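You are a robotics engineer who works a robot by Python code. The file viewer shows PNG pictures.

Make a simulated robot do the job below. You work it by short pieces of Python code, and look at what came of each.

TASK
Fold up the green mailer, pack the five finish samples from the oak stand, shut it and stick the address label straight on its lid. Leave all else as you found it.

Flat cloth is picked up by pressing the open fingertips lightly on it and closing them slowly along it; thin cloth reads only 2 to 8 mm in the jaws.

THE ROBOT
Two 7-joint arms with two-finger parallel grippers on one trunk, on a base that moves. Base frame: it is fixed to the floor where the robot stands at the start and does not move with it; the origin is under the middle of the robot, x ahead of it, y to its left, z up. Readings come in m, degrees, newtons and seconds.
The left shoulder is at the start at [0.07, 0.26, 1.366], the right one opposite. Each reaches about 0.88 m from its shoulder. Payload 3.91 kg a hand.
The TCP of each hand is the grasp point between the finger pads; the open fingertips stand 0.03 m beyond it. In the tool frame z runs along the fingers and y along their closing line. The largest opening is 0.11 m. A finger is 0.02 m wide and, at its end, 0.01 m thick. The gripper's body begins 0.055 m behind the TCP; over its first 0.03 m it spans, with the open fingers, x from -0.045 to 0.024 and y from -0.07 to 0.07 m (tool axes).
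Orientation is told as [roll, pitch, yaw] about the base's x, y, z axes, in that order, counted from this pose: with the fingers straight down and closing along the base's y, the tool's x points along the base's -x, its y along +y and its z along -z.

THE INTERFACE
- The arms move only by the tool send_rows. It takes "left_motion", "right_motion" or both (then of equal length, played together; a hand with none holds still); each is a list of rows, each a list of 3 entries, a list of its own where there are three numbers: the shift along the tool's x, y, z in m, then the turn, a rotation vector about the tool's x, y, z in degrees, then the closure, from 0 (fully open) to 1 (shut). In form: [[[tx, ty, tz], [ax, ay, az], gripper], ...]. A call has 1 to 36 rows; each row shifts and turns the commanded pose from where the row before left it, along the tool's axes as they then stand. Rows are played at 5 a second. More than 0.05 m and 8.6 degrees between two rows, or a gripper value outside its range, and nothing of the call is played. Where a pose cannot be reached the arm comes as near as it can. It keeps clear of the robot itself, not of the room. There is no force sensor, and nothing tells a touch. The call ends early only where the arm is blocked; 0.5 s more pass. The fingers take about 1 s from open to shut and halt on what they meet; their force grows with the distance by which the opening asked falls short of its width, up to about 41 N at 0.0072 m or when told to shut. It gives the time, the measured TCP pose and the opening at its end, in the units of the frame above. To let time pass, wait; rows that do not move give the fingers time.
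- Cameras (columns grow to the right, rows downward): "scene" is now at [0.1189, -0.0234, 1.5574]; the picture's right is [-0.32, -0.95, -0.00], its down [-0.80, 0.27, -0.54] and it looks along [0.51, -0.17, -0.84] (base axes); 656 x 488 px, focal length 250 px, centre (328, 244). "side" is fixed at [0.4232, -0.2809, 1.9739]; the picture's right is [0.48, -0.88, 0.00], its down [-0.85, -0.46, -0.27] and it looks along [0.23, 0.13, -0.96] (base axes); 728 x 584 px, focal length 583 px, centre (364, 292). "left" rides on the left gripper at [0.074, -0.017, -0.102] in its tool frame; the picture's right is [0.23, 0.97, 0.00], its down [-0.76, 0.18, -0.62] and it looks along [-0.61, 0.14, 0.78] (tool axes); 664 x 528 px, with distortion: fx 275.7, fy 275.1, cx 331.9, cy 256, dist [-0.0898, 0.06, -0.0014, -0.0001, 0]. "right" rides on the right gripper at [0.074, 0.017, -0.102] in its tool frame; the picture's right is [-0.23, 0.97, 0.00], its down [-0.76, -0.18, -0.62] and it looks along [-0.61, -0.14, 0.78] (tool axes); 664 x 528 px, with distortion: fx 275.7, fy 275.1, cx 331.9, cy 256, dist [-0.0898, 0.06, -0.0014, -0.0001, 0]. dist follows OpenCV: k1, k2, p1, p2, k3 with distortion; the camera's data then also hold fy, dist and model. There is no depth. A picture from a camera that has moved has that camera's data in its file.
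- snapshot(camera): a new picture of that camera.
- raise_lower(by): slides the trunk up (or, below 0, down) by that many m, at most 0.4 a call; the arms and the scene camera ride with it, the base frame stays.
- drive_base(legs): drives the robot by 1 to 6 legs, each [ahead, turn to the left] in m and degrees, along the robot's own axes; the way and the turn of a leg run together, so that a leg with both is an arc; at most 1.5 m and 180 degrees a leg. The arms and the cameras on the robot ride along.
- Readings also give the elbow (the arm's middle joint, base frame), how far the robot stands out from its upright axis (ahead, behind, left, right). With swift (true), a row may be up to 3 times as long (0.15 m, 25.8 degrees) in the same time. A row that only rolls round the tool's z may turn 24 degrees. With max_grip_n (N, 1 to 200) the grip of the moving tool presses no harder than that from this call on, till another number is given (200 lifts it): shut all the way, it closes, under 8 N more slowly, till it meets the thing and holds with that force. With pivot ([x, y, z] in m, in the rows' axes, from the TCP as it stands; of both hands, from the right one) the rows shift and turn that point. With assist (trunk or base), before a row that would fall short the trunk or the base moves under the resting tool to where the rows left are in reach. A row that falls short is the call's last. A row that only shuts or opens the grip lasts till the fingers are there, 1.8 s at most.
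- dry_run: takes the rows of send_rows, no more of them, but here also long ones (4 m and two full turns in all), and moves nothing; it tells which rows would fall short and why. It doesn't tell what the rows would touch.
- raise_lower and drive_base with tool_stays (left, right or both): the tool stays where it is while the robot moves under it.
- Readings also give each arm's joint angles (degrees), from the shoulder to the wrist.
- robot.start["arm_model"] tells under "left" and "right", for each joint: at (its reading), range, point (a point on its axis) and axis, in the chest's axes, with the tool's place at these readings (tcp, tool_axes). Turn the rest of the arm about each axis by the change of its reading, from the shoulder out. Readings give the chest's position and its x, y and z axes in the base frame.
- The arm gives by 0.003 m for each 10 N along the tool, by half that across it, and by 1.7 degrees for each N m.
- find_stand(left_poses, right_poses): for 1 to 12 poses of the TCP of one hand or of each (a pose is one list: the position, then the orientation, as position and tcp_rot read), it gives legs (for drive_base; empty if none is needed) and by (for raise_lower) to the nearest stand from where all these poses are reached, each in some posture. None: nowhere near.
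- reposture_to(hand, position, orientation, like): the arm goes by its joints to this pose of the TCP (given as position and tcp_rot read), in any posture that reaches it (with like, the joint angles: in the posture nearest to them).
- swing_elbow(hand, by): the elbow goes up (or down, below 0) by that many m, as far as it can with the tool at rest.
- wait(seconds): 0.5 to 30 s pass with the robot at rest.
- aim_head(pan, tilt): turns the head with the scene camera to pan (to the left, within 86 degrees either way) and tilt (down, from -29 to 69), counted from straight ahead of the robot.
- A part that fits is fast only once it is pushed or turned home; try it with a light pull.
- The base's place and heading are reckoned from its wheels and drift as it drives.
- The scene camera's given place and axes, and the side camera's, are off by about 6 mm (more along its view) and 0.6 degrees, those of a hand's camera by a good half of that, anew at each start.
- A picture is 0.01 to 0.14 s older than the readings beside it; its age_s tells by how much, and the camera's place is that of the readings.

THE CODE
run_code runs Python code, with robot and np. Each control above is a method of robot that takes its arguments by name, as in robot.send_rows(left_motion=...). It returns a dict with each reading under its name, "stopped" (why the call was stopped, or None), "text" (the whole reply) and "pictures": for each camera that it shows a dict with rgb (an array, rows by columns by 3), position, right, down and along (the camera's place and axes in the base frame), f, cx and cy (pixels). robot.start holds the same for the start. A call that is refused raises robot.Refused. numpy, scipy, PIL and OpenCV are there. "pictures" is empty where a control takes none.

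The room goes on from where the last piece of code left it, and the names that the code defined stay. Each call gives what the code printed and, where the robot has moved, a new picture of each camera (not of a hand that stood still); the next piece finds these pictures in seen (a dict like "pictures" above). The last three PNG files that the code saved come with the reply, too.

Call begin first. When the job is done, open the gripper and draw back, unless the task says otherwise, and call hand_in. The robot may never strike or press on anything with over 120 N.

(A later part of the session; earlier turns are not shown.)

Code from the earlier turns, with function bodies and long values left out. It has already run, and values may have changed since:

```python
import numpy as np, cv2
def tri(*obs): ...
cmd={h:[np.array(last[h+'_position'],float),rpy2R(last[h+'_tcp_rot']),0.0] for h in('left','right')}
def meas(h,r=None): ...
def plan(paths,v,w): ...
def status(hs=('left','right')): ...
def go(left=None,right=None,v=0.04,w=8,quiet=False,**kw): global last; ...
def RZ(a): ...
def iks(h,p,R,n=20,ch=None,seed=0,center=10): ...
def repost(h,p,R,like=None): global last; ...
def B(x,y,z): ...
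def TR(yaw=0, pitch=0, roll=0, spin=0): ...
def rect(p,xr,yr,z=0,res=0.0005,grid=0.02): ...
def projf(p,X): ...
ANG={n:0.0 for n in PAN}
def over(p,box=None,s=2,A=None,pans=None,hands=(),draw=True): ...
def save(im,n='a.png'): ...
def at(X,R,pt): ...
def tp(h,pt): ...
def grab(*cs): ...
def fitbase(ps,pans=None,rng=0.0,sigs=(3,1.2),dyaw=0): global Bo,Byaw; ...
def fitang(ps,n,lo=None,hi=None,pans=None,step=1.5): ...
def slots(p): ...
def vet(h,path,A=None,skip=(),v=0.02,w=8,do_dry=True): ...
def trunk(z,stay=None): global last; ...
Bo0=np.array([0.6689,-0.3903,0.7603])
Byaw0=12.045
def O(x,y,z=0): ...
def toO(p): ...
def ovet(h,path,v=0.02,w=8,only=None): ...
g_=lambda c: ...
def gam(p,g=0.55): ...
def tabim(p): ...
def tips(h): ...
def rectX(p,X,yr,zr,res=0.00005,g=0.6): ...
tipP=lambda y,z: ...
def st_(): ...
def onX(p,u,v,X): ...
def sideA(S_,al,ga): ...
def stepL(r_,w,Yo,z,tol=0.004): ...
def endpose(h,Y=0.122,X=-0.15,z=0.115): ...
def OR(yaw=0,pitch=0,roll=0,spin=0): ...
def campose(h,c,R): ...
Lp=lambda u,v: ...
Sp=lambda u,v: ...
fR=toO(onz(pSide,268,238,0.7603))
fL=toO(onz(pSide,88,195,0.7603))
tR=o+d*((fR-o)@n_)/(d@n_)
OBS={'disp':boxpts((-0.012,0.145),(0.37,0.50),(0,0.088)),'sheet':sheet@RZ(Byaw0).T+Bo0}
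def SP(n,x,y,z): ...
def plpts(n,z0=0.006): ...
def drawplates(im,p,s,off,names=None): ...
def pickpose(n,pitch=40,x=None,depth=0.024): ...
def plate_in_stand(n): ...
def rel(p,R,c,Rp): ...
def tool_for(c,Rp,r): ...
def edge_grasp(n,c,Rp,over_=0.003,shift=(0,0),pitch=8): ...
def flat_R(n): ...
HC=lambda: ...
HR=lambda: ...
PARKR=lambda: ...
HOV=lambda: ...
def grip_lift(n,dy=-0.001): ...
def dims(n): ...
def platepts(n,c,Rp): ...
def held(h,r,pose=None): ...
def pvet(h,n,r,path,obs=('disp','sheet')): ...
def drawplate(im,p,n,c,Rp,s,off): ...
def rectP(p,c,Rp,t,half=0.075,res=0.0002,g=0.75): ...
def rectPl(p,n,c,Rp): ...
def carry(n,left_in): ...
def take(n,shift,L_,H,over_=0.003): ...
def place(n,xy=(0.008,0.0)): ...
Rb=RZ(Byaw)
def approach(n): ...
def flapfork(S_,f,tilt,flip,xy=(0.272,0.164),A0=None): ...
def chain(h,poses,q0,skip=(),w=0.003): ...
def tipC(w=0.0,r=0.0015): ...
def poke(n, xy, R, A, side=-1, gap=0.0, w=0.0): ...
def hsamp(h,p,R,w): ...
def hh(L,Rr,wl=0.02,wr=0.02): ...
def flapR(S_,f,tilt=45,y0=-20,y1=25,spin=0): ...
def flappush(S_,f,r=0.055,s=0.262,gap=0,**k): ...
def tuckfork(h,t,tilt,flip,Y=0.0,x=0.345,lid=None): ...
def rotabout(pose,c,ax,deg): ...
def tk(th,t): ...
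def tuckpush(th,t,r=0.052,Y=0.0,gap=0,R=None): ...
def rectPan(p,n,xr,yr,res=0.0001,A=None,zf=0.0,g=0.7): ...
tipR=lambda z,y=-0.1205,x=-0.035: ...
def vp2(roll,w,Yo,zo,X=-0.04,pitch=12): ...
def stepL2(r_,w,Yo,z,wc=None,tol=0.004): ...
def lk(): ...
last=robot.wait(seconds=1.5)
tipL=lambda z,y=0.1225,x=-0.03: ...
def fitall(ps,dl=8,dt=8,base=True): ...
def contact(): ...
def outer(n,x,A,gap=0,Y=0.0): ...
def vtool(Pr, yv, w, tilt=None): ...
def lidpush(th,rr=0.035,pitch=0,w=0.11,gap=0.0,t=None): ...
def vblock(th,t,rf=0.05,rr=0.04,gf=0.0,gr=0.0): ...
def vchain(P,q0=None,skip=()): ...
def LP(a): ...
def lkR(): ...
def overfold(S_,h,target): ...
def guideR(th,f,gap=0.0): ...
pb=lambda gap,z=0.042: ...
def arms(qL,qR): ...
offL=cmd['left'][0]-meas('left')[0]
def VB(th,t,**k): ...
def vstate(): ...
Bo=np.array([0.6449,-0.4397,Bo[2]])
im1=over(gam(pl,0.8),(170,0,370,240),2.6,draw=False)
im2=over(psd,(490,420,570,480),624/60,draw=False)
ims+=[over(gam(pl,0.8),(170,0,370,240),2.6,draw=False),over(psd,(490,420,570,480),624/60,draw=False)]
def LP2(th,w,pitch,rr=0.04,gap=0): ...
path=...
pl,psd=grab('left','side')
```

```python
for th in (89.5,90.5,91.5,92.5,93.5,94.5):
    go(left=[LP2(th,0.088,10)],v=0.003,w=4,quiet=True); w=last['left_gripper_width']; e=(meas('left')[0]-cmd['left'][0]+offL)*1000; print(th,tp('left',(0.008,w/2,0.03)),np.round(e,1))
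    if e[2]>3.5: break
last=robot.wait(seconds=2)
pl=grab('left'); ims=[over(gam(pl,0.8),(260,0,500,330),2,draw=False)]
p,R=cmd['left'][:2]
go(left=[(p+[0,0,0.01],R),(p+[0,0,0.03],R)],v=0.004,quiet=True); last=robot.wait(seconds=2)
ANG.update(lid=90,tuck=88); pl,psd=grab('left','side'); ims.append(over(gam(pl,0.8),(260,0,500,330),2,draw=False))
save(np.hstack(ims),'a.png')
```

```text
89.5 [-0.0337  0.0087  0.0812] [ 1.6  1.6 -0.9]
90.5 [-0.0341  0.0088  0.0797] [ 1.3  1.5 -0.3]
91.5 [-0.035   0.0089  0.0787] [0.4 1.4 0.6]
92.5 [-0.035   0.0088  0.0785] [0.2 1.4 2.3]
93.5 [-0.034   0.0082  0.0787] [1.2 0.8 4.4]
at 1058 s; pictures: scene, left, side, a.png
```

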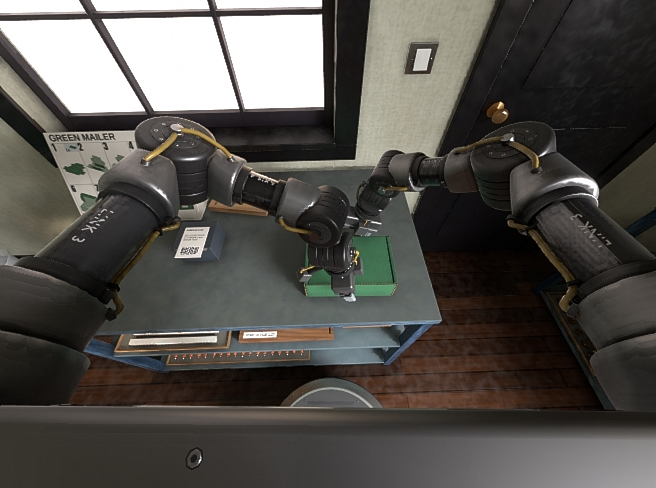

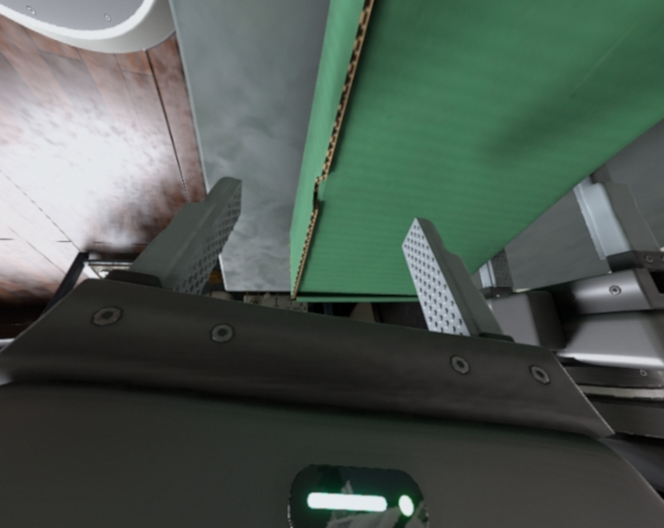

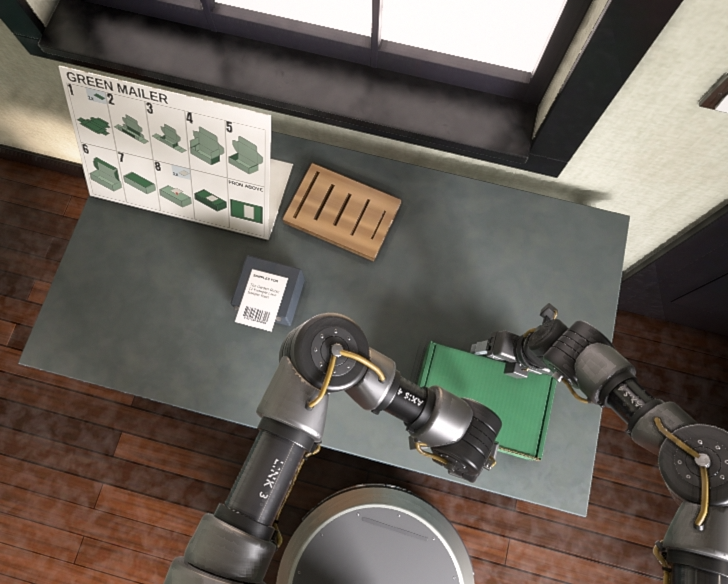

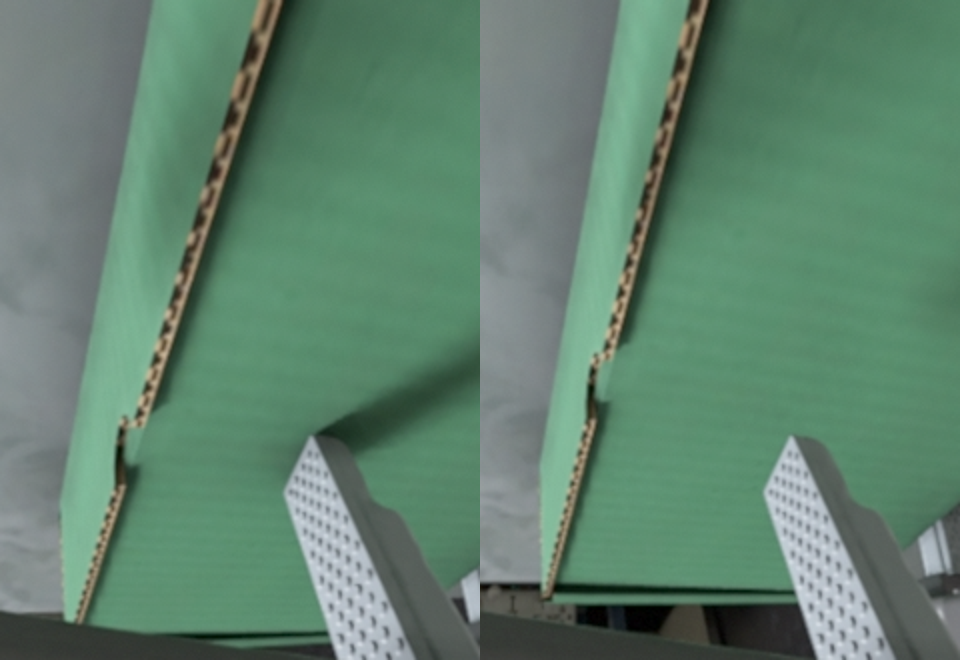

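```python
ANG.update(lid=91,tuck=87,dL=90,dR=88)
p,R=cmd['right'][:2]
Rr=[(p+Rb@[0.015,0,0],R),(p+Rb@[0.02,-0.02,0.09],R),(B(0.09,-0.17,0.20),TR(roll=24,spin=150)),(B(0.02,-0.20,0.22),TR(roll=25,spin=80)),(B(-0.02,-0.16,0.22),TR(roll=20,pitch=10,spin=20),1.0)]
p,R=cmd['left'][:2]
v1=campose('left',O(-0.04,0.42,0.27),OR(yaw=-5,pitch=-5,roll=-8))
L=[(p+[0,0,0.06],R),(B(-0.08,0.14,0.22),TR(roll=-15,pitch=8,spin=-45),0.0),(v1[0]+[0,0,0.02],v1[1],0.0),v1]
assert vet('left',L); ovet('left',L,only=['disp','sheet']); go(left=L,v=0.03)
assert vet('right',Rr); go(right=Rr,v=0.03)
pD1,pr,psd=grab('left','right','side'); fitbase([pr,psd],['F','oL','oR','lid'],0,(3,2,1)); fitang([pr,psd],'lid',84,94,pans=['lid'],step=1)
save(over(gam(pD1,0.8),(130,0,530,330),2.6,draw=False),'a.png'); save(over(psd,(210,240,330,350),7,draw=False),'b.png')
```

```text
left n 29 ik 0.0 [  93.   44. -114.   74.  -70.   17.  118.] clear (42.9, 'lid', 'tip+', 0) arm (184, 'F', 'j6', 0)
every row is in reach
obstacles (33.3, 'disp', 'tip+', 28)
left p [0.6066 0.0216 0.9212] rpy [-7.9  4.9  6.8] w 0.1101 err mm [ 0.6 -1.1  0.3] deg 0.3 q [93.4, 44.1, -113.7, 74.7, -70.7, 17.1, 117.8]
right n 31 ik 0.0 [ 89.  47. -94. 117. -63.  -5. 136.] clear (14.0, 'K', 'fing+', 0) arm (108, 'K', 'j6', 0)
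every row is in reach
right p [ 0.6584 -0.6026  0.9835] rpy [ 15.7 -16.   31.4] w 0.0001 err mm [-0.5 -2.3  3.2] deg 0.3 q [89.8, 46.6, -97.7, 117.2, -60.8, -4.9, 135.6]
base moved mm [ 1.3 -1.1] deg 0.07 -> [ 0.6464 -0.4405  0.7603] 12.17
lid 91.0 score 149.1 next None
at 1068 s; pictures: scene, right, left, side, a.png, b.png
```

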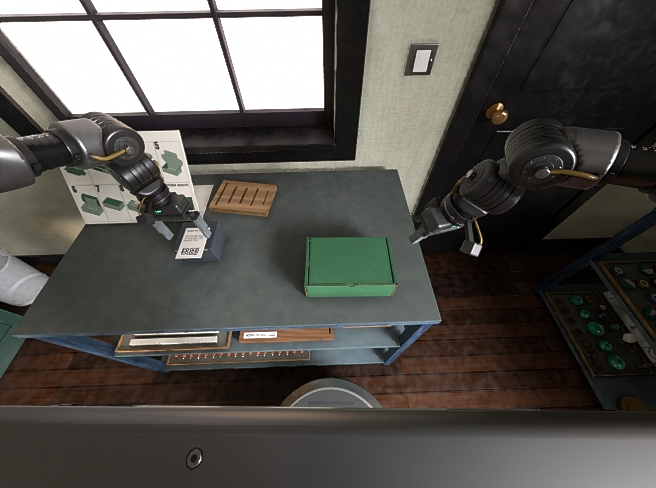

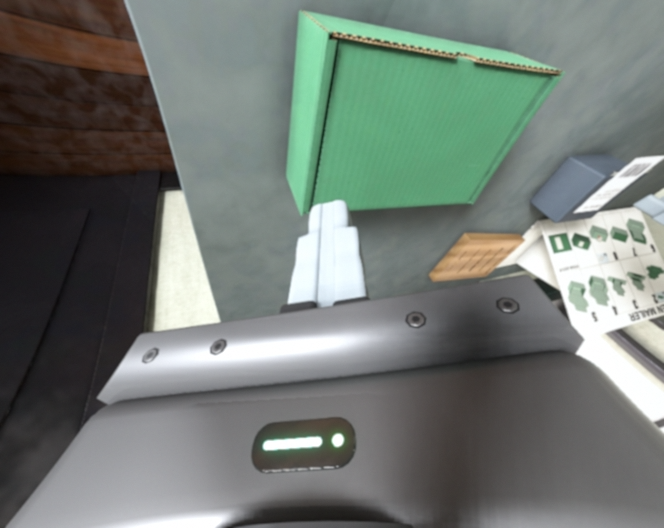

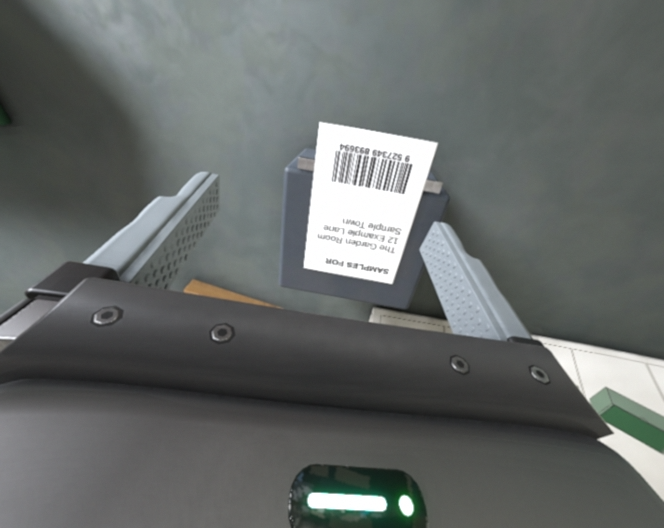

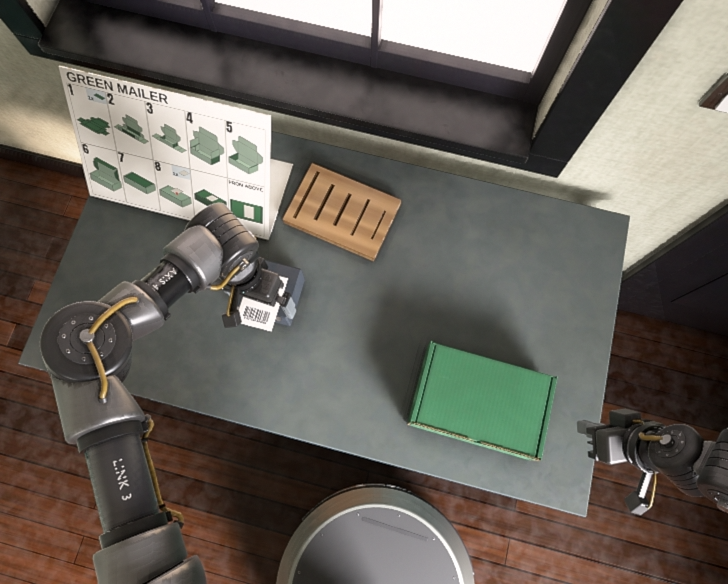

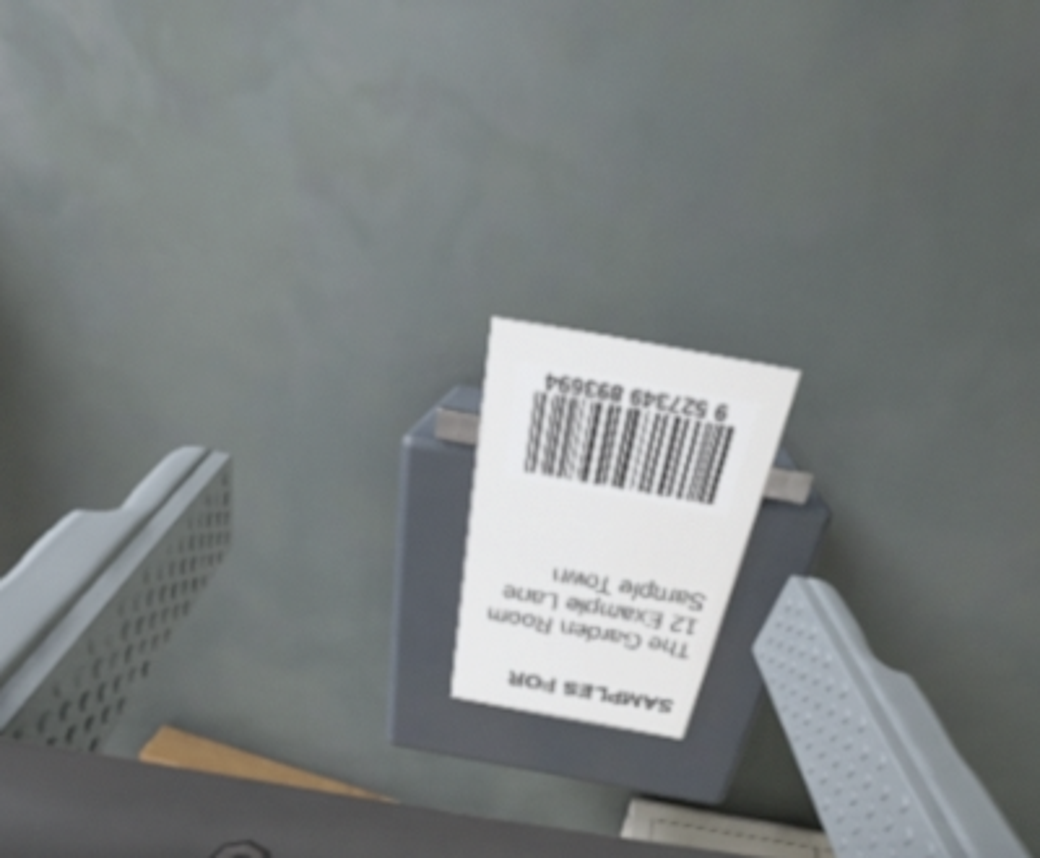

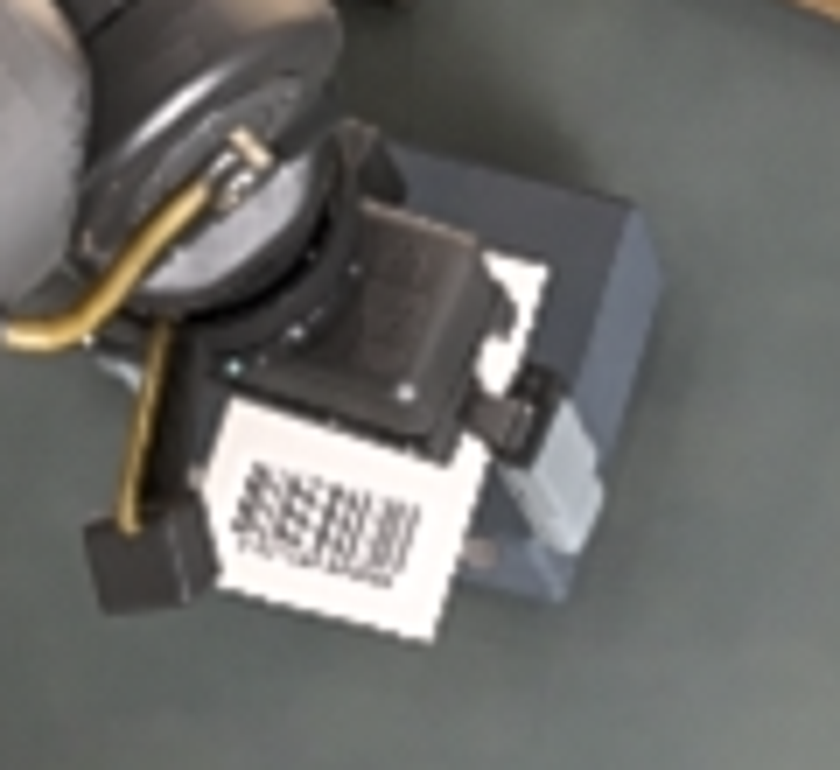

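```python
v2=campose('left',O(-0.06,0.31,0.17),OR(yaw=45,pitch=22,roll=-10))
print(toO(v2[0]+v2[1]@[0,0,0.03]))
L=[(v1[0]+Rb@[-0.04,-0.04,0.03],OR(yaw=15,pitch=10,roll=-10),1.0),v2]
ok=vet('left',L); ovet('left',L,only=['disp','sheet']); print(ok)
v3=campose('left',O(-0.10,0.50,0.16),OR(yaw=-35,pitch=35)); print(toO(v3[0]+v3[1]@[0,0,0.03]))
L3=[(v1[0]+Rb@[-0.05,0.0,0.03],OR(yaw=-15,pitch=15),1.0),(v3[0]+[0,0,0.02],v3[1]),v3]
ok=vet('left',L3); ovet('left',L3,only=['disp','sheet']); print(ok)
```

```text
[0.0281 0.3894 0.0745]
left n 9 ik 0.0013 [ 49.  47. -56.  97. -80. -47. 168.] clear (69.3, 'table', 'tip+', 8) arm (210, 'table', 'j6', 8)
every row is in reach
obstacles (-3.7, 'disp', 'tip-', 8)
True
[0.0214 0.4357 0.0943]
left n 8 ik 0.0 [ 70.  70. -98.  97. -29.  -3.  78.] clear (88.6, 'table', 'tip+', 7) arm (209, 'table', 'j6', 7)
every row is in reach
obstacles (1.4, 'disp', 'tip-', 7)
True
at 1068 s; pictures: scene, side
```

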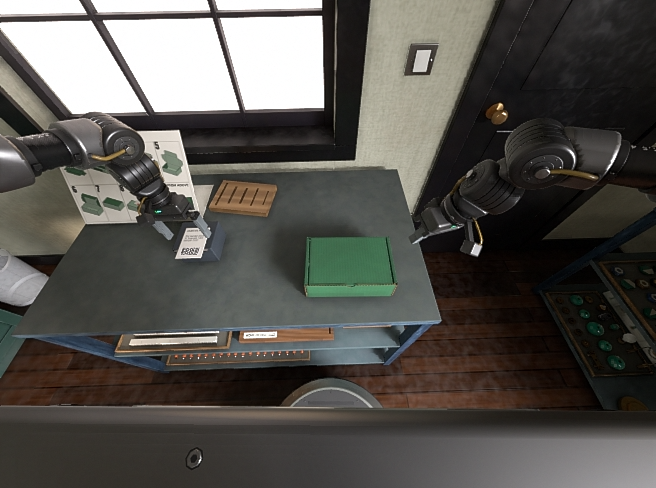

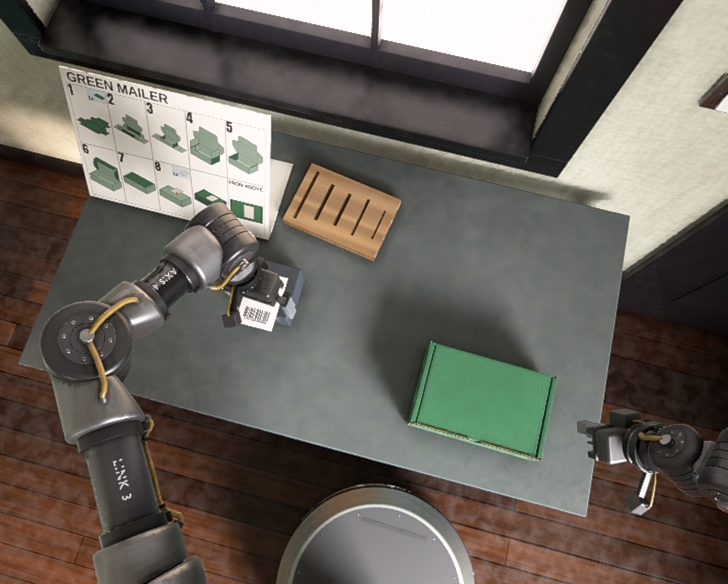

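```python
v2=campose('left',O(-0.06,0.235,0.20),OR(yaw=48,pitch=14,roll=-14))
L=[(v1[0]+Rb@[-0.03,-0.05,0.04],OR(yaw=15,pitch=8,roll=-12),1.0),v2]
assert vet('left',L); ovet('left',L,only=['disp','sheet']); print(toO(v2[0]+v2[1]@[0,0,0.03]))
go(left=L,v=0.03); pD2=grab('left')
v3=campose('left',O(-0.15,0.56,0.19),OR(yaw=-35,pitch=33)); print(toO(v3[0]+v3[1]@[0,0,0.03]))
L3=[(O(-0.05,0.36,0.19),OR(yaw=5,pitch=15,roll=-10),1.0),(v3[0]+[0,0,0.02],v3[1]),v3]
assert vet('left',L3); ovet('left',L3,only=['disp','sheet'])
go(left=L3,v=0.03); pD3,psd=grab('left','side')
save(over(gam(pD2,0.8),(200,60,600,330),2.6,draw=False),'a.png'); save(over(gam(pD3,0.8),(130,60,530,330),2.6,draw=False),'b.png'); save(over(psd,(210,240,330,350),7,draw=False),'c.png')
```

```text
left n 10 ik 0.0278 [ 45.  41. -47.  99. -80. -43. 168.] clear (85.1, 'table', 'tip+', 9) arm (216, 'table', 'j6', 9)
left hand would fall short: row 8, 9 (row 8: joint 5, 7 at its end (1 is at the shoulder); short by 0.018 m and 6.0 degrees; another posture of the arm reaches the last pose; with assist the robot looks for a place from which the rows are in reach)
Traceback (most recent call last):
  File "code233", line 3, in <module>
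    assert vet('left',L); ovet('left',L,only=['disp','sheet']); print(toO(v2[0]+v2[1]@[0,0,0.03]))
           ~~~^^^^^^^^^^
AssertionError
at 1068 s; pictures: scene, side
```

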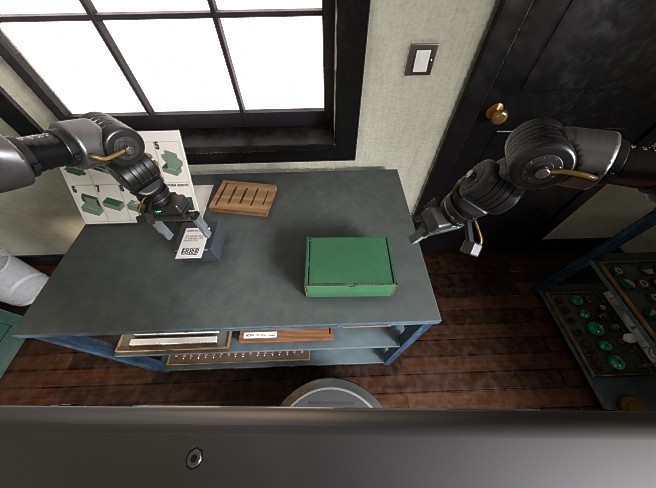

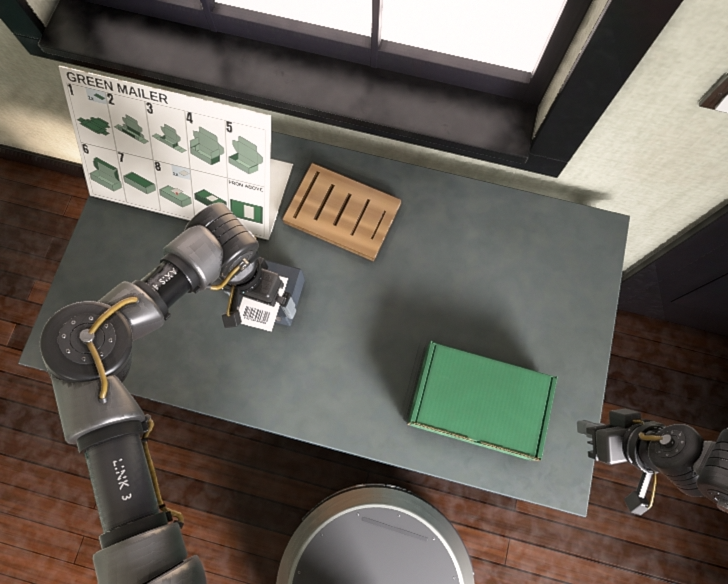

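```python
v2=campose('left',O(-0.08,0.29,0.20),OR(yaw=15,pitch=20,roll=-10))
L=[(v1[0]+Rb@[-0.04,-0.06,0.03],OR(yaw=5,pitch=8,roll=-12),1.0),v2]
assert vet('left',L); ovet('left',L,only=['disp','sheet']); print(toO(v2[0]+v2[1]@[0,0,0.03]))
go(left=L,v=0.03); pD2=grab('left')
v3=campose('left',O(-0.13,0.58,0.19),OR(yaw=-35,pitch=33)); print(toO(v3[0]+v3[1]@[0,0,0.03]))
L3=[(O(-0.05,0.36,0.19),OR(yaw=0,pitch=20,roll=-10),1.0),(v3[0]+[0,0,0.02],v3[1]),v3]
assert vet('left',L3); ovet('left',L3,only=['disp','sheet'])
go(left=L3,v=0.03); pD3,psd=grab('left','side')
save(over(gam(pD2,0.8),(260,100,660,370),2.6,draw=False),'a.png'); save(over(gam(pD3,0.8),(130,60,530,330),2.6,draw=False),'b.png'); save(over(psd,(210,240,330,350),7,draw=False),'c.png')
```

```text
left n 9 ik 0.0 [ 76.  48. -96. 103. -58. -27. 152.] clear (95.5, 'table', 'tip+', 8) arm (239, 'table', 'j6', 8)
every row is in reach
obstacles (42.7, 'disp', 'tip+', 0)
[0.0327 0.3138 0.1004]
left p [ 0.6241 -0.078   0.8896] rpy [-10.1 -19.9  26.9] w 0.0 err mm [ 0.1 -1.5  1.2] deg 0.2 q [84.1, 47.7, -107.0, 104.7, -52.9, -24.2, 155.5]
[-0.0105  0.5171  0.1196]
left n 16 ik 0.0 [ 67.  79. -89.  94. -37.   5.  70.] clear (105.8, 'table', 'tip+', 0) arm (239, 'table', 'j6', 15)
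every row is in reach
obstacles (31.7, 'disp', 'tip-', 15)
left p [0.5365 0.1173 0.9043] rpy [  0.4 -33.  -23. ] w 0.0 err mm [ 0.8 -2.3 -0.8] deg 0.4 q [77.7, 77.9, -104.8, 94.3, -32.0, 5.6, 72.4]
at 1073 s; pictures: scene, left, side, a.png, b.png, c.png
```

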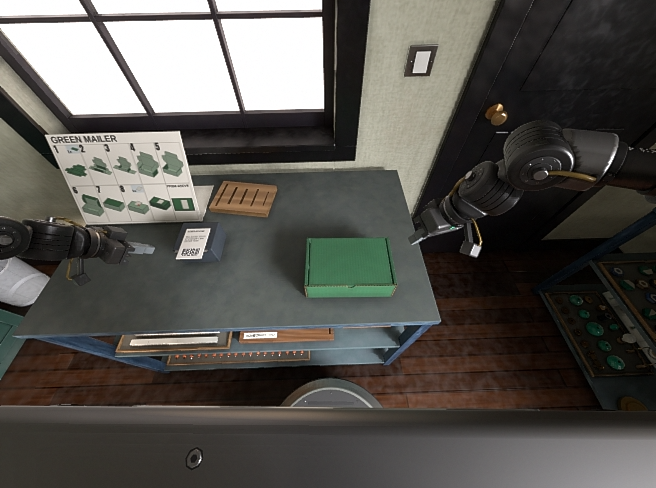

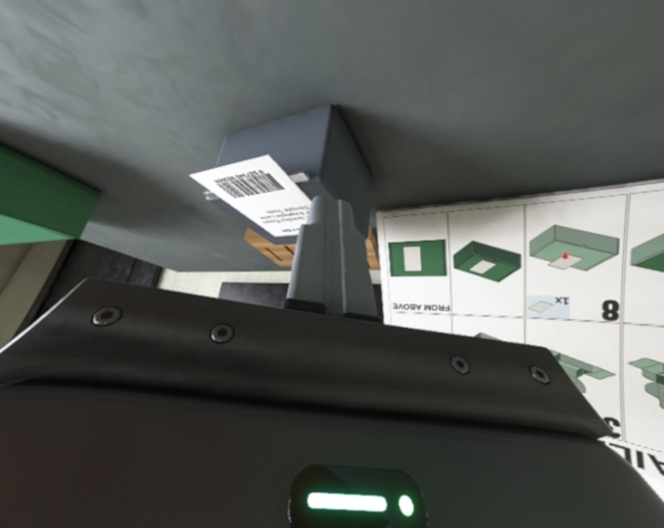

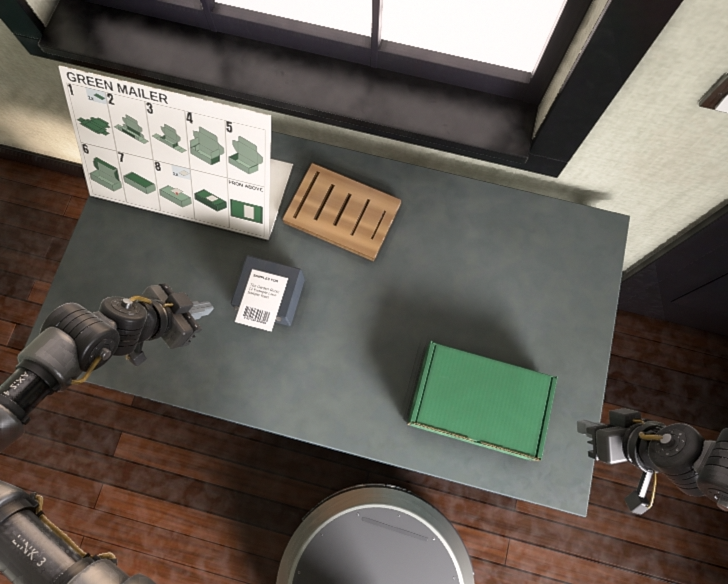

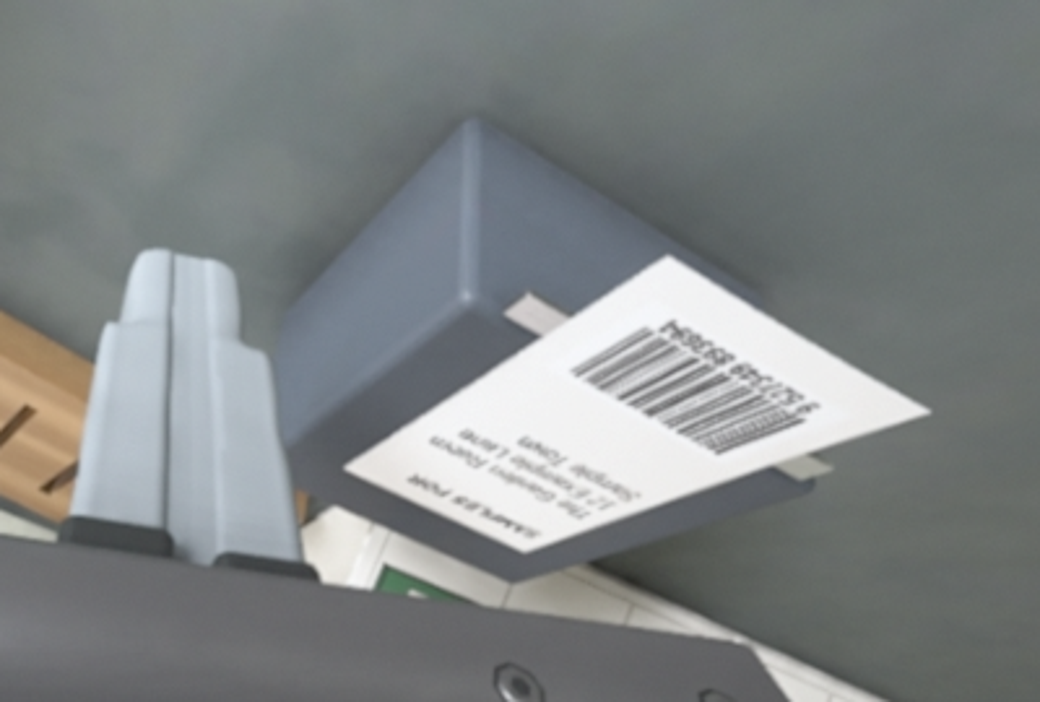

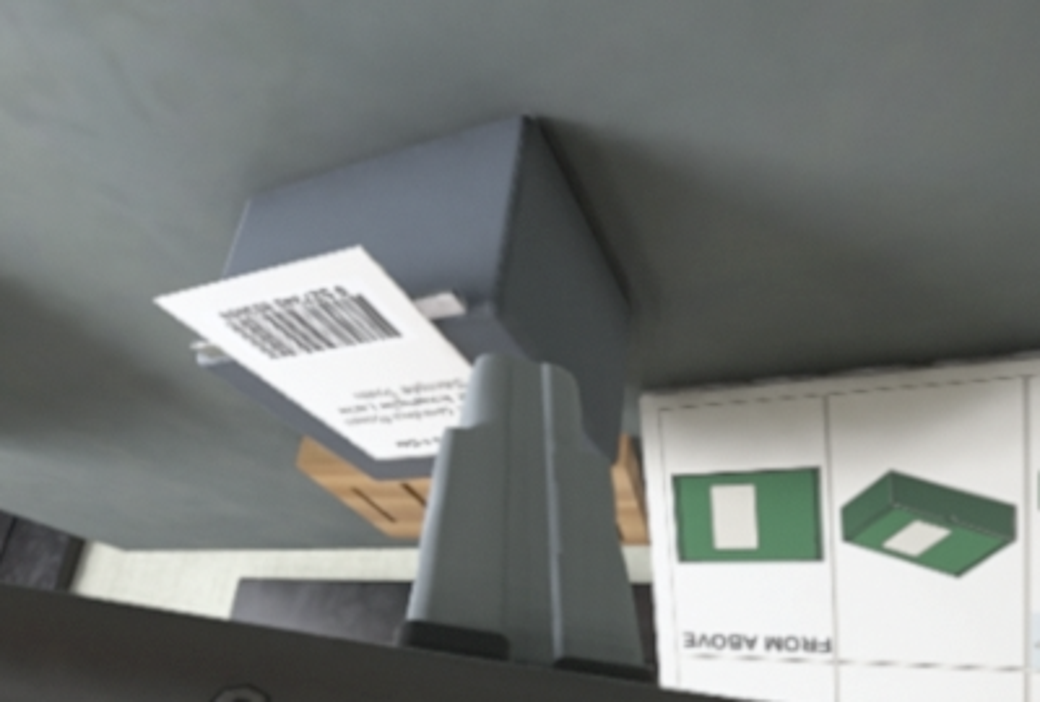

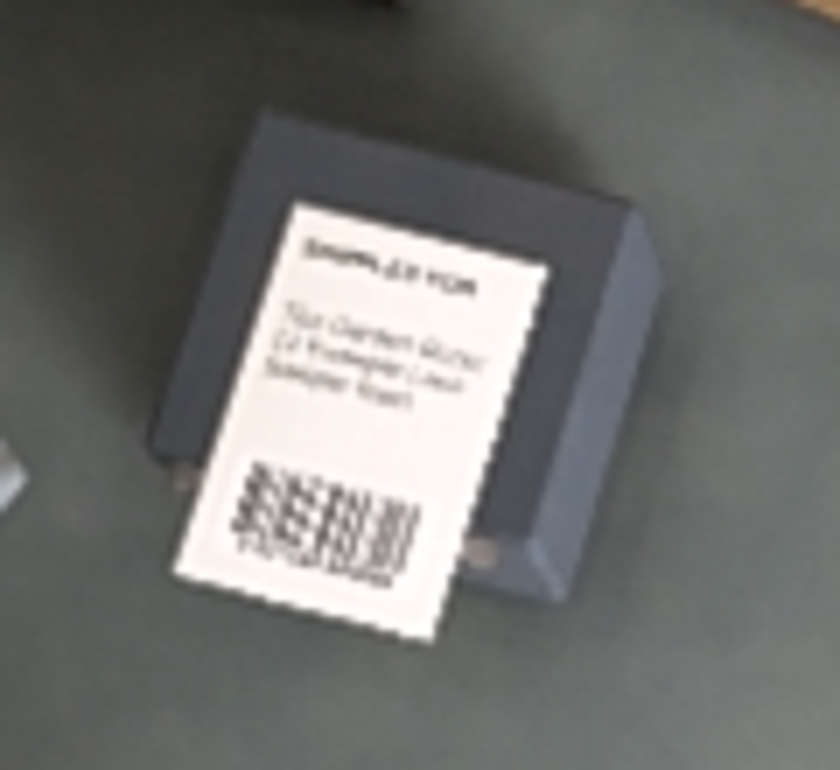

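```python
v4=campose('left',O(0.05,0.59,0.18),OR(yaw=-5,pitch=33)); print(toO(v4[0]+v4[1]@[0,0,0.03]))
L=[(v4[0]+Rb@[-0.08,0,0.02],v4[1],0.0),v4]
assert vet('left',L); ovet('left',L,only=['disp','sheet'])
go(left=L,v=0.03); pSh=grab('left')
im=over(gam(pSh,0.9),(170,60,530,320),3.2,draw=False); save(np.ascontiguousarray(im[::-1,::-1]),'a.png')
```

```text
[0.1849 0.5953 0.1096]
left n 12 ik 0.0 [ 73.  46. -88.  35. -41.  10.  79.] clear (104.2, 'table', 'tip+', 11) arm (229, 'table', 'j6', 11)
every row is in reach
obstacles (33.0, 'disp', 'tip-', 0)
left p [0.7113 0.2266 0.8989] rpy [  0.2 -33.1   6.8] w 0.1099 err mm [ 2.  -1.8  3.8] deg 0.2 q [77.3, 47.3, -105.0, 39.8, -33.4, 14.5, 90.7]
at 1075 s; pictures: scene, left, side, a.png
```

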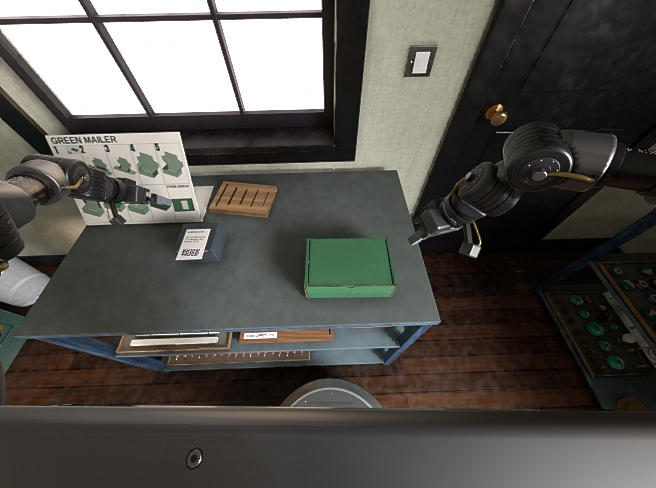

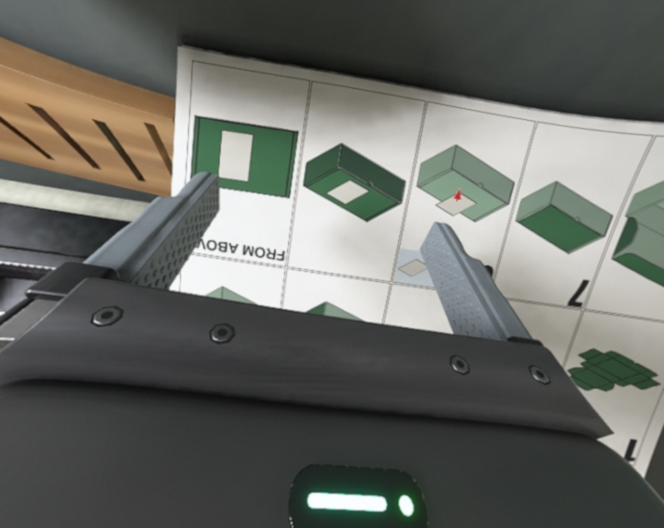

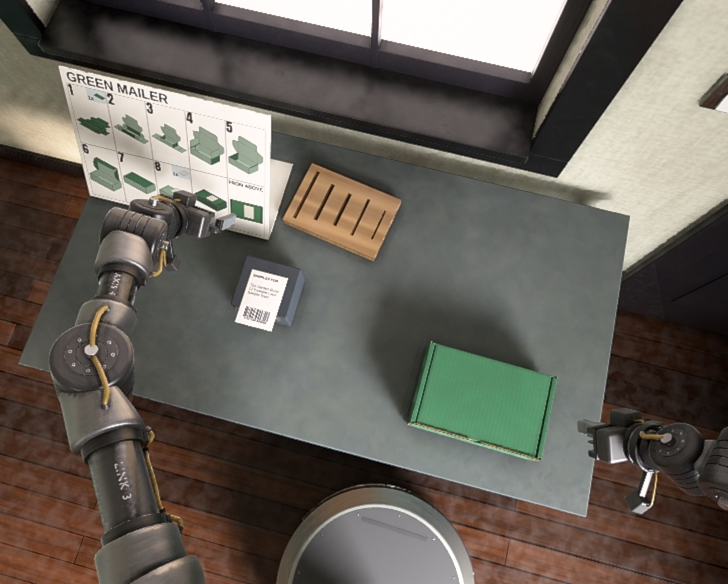

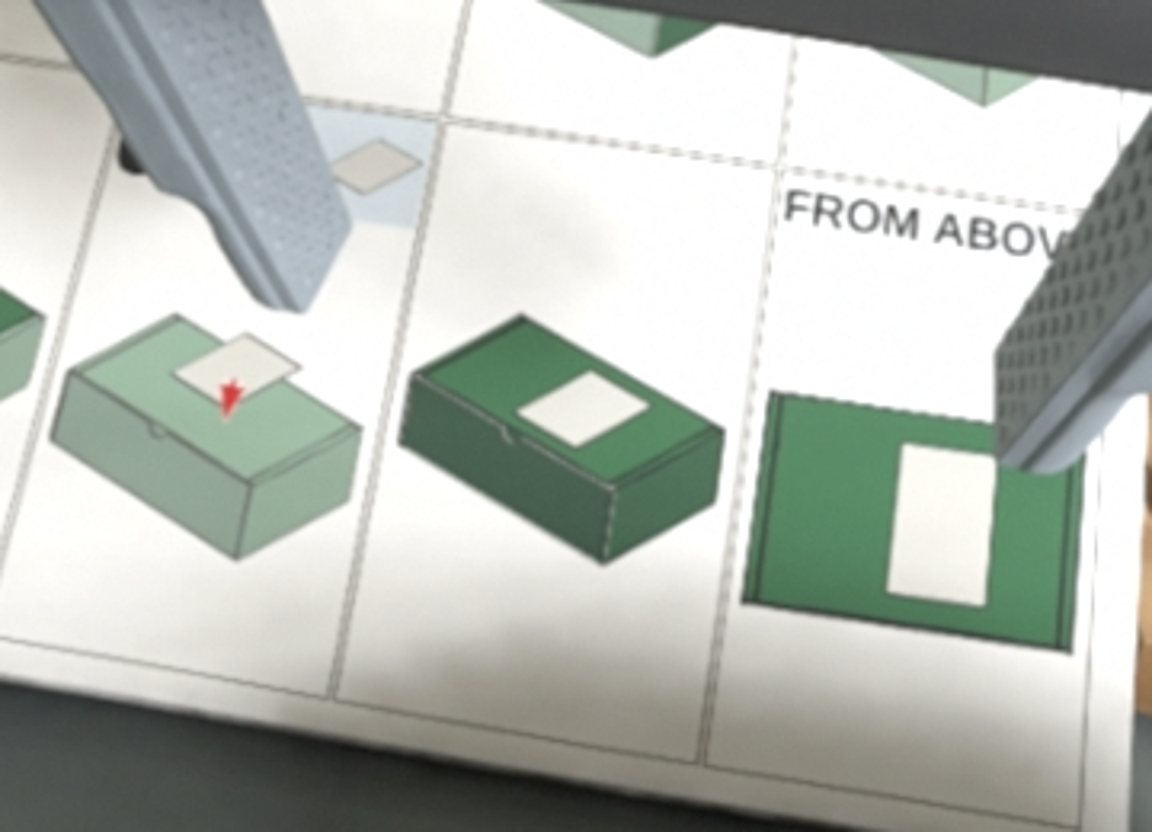

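```python
v5=campose('left',O(0.06,0.555,0.185),OR(yaw=-5,pitch=33))
assert vet('left',[v5]); ovet('left',[v5],only=['disp','sheet']); go(left=[v5],v=0.02); pSh=grab('left')
ex_=(fL-fR)/np.linalg.norm(fL-fR); up_=(tR-fR); up_=up_-ex_*(up_@ex_); up_/=np.linalg.norm(up_)
a=np.arange(0.16,-0.005,-0.00012); b=np.arange(0.125,0.02,-0.00012); AA,BB=np.meshgrid(a,b)
P=(fR+AA[...,None]*ex_+BB[...,None]*up_).reshape(-1,3)@RZ(Byaw0).T+Bo0
uv=projf(pSh,P).astype(np.float32).reshape(*AA.shape,2); shim=cv2.remap(pSh['rgb'],uv[...,0],uv[...,1],cv2.INTER_CUBIC); save(shim,'a.png')
```

```text
left n 2 ik 0.0 [ 76.  47. -99.  44. -36.   8.  90.] clear (106.7, 'table', 'tip+', 0) arm (232, 'table', 'j6', 0)
every row is in reach
obstacles (39.1, 'disp', 'tip-', 0)
left p [0.7274 0.1953 0.9036] rpy [  0.4 -33.1   6.7] w 0.1099 err mm [ 1.  -1.   3.5] deg 0.4 q [78.0, 46.7, -103.0, 45.2, -34.9, 8.6, 92.9]
at 1076 s; pictures: scene, left, side, a.png
```

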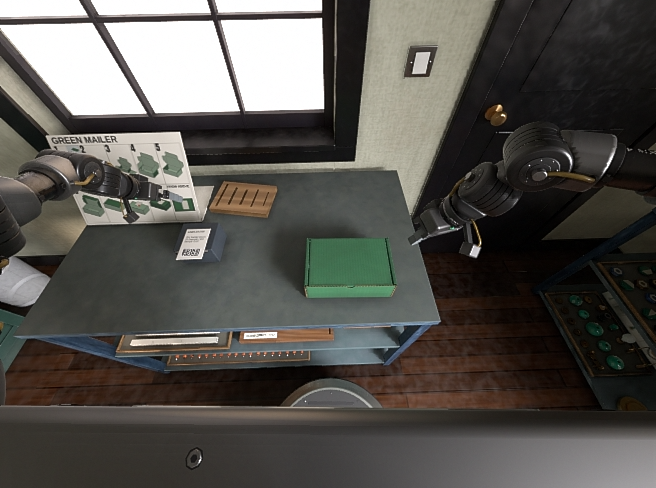

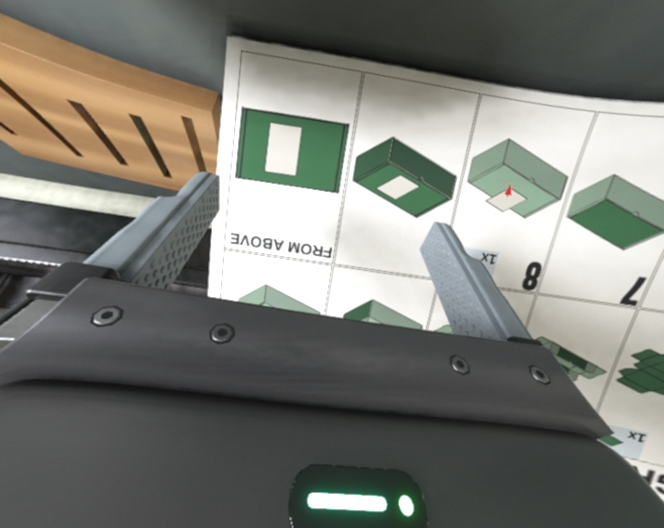

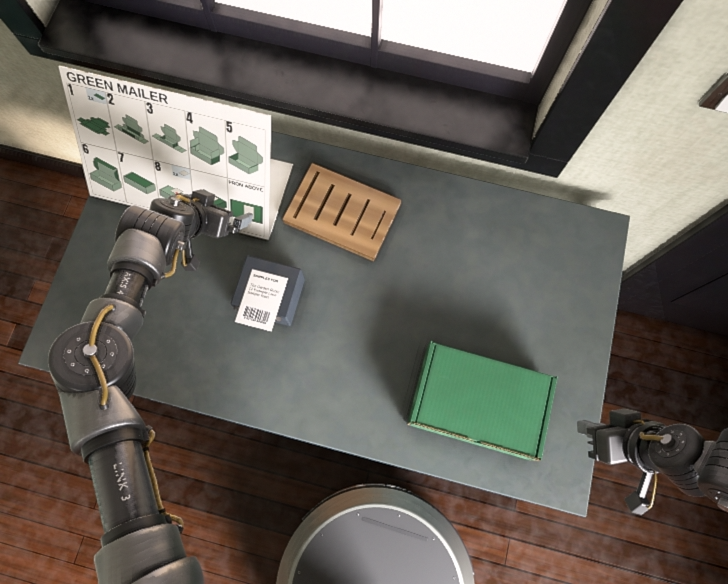

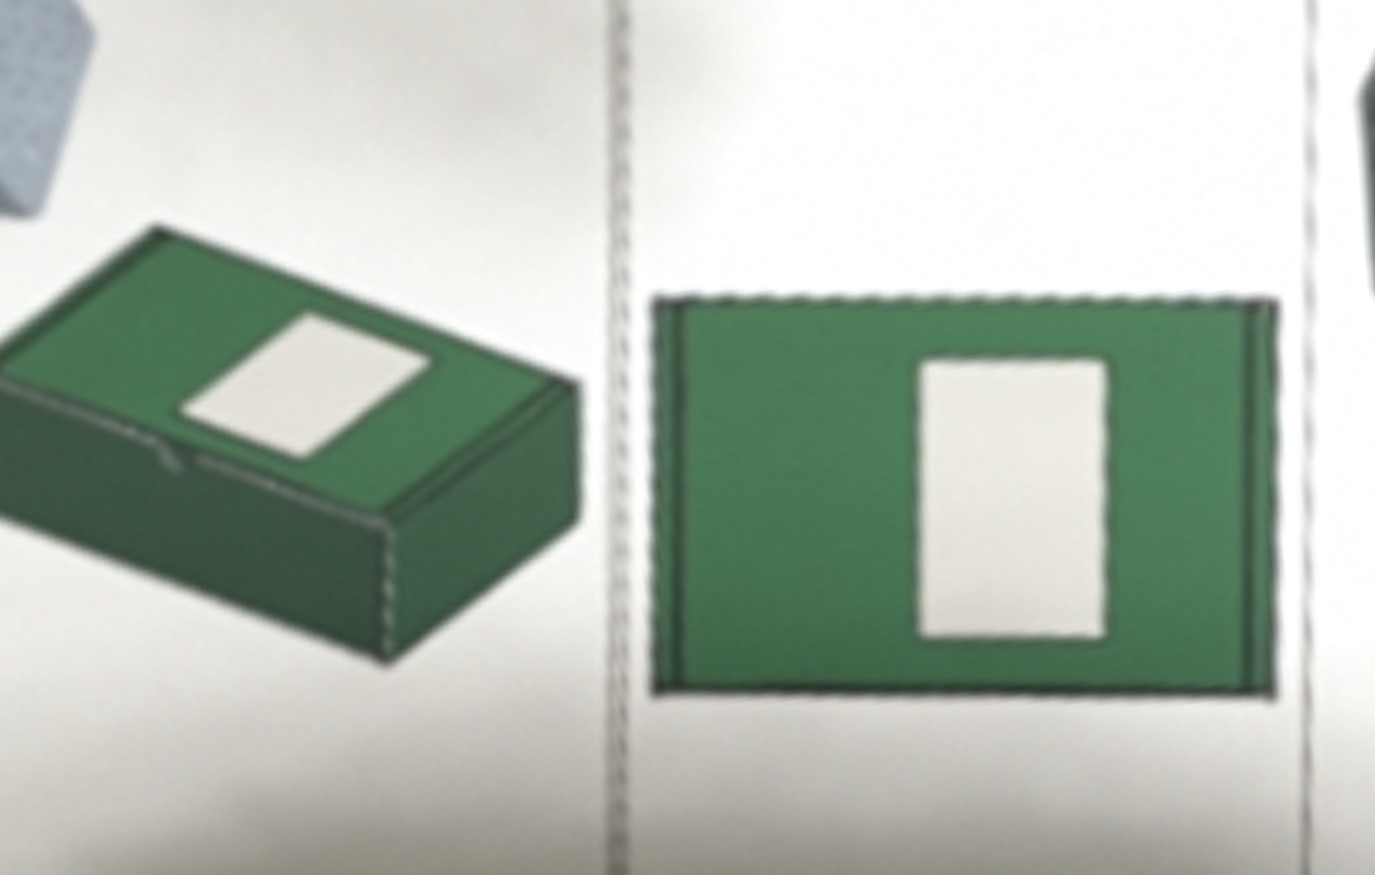

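```python
status()
import inspect
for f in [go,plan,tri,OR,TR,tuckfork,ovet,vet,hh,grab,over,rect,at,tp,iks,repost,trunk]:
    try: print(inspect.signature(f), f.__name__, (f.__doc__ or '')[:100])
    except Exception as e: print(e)
print(OBS)
def cp(x0,y0,s,L): return [None if q is None else (x0+q[0]/s,y0+q[1]/s) for q in L]
c1=cp(130,0,2.6,[(492,317),(802,371),(683,740),(451,696)])
c2=cp(260,100,2.6,[(669,255),(932,411),(526,553),(344,467)])
c3=cp(130,60,2.6,[(153,299),(359,246),None,(373,459)])
c4=cp(210,240,7,[(433,641),(173,572),(296,203),(549,267)])
for i in range(4):
    obs=[(p,*c[i]) for p,c in ((pD1,c1),(pD2,c2),(pD3,c3)) if c[i] is not None]
    r=tri(*obs)
    print(i,r, )
```

```text
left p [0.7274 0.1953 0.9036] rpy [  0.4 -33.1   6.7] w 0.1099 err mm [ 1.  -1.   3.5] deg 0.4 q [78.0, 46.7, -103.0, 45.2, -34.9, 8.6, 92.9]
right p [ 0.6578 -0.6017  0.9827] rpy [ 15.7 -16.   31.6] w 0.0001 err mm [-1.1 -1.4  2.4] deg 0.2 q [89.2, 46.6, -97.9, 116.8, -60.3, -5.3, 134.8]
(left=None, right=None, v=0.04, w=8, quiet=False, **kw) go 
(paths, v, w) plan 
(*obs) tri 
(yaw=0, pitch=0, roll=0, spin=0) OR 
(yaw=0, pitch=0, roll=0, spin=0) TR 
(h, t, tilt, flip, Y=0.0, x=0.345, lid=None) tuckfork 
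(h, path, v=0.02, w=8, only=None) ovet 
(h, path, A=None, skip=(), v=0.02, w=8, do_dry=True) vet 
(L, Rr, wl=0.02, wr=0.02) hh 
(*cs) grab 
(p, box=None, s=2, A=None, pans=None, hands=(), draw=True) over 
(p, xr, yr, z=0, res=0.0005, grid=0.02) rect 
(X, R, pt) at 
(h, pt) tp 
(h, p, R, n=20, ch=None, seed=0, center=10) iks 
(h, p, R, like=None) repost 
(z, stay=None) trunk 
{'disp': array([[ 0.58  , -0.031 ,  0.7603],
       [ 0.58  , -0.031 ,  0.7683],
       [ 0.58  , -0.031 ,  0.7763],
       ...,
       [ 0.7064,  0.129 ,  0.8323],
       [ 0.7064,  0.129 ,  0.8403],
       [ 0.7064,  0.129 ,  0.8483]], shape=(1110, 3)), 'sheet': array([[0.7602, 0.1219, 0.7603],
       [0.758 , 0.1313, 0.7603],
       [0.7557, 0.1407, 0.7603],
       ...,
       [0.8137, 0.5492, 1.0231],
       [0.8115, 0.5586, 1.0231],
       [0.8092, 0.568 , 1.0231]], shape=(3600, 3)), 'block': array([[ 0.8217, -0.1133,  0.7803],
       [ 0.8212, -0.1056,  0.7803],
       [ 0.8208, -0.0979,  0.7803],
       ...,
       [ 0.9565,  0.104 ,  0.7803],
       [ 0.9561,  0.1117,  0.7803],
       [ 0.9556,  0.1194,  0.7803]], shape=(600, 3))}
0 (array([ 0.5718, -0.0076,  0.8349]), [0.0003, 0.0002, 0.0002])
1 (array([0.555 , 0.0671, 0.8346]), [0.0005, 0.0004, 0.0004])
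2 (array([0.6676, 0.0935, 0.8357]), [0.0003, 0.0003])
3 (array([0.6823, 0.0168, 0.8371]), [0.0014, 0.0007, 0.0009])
at 1076 s; pictures: none, as the robot has not moved
```

```python
LC=[]
for i in range(4):
    obs=[(p,*c[i]) for p,c in ((pD1,c1),(pD2,c2),(pD3,c3)) if c[i] is not None]
    LC.append(tri(*obs)[0])
LC=np.array(LC)
print([np.round(toO(x)*1000,1) for x in LC])
print(np.linalg.norm(LC-np.roll(LC,1,0),axis=1))
pb1=cp(130,0,2.6,[(437,425),(811,485)]); pb2=cp(260,100,2.6,[(517,302),(832,468)])
for i in range(2):
    r=tri((pD1,*pb1[i]),(pD2,*pb2[i])); print(np.round(toO(r[0])*1000,1),r[1])
from PIL import Image
def crop(p,box,s): 
    im=Image.fromarray(p['rgb']).crop(box); return im.resize((int(im.width*s),int(im.height*s)),Image.LANCZOS)
crop(pD1,(130,0,530,400),2.6).save('a.png'); crop(pD2,(260,100,660,450),2.6).save('b.png'); crop(pD3,(130,60,530,400),2.6).save('c.png')
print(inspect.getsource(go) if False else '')
```

```text
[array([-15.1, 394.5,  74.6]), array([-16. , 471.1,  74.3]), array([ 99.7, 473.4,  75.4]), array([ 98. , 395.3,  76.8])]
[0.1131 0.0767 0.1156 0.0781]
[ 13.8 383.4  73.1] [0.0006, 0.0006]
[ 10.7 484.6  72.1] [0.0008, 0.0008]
at 1076 s; pictures: a.png, b.png, c.png
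```

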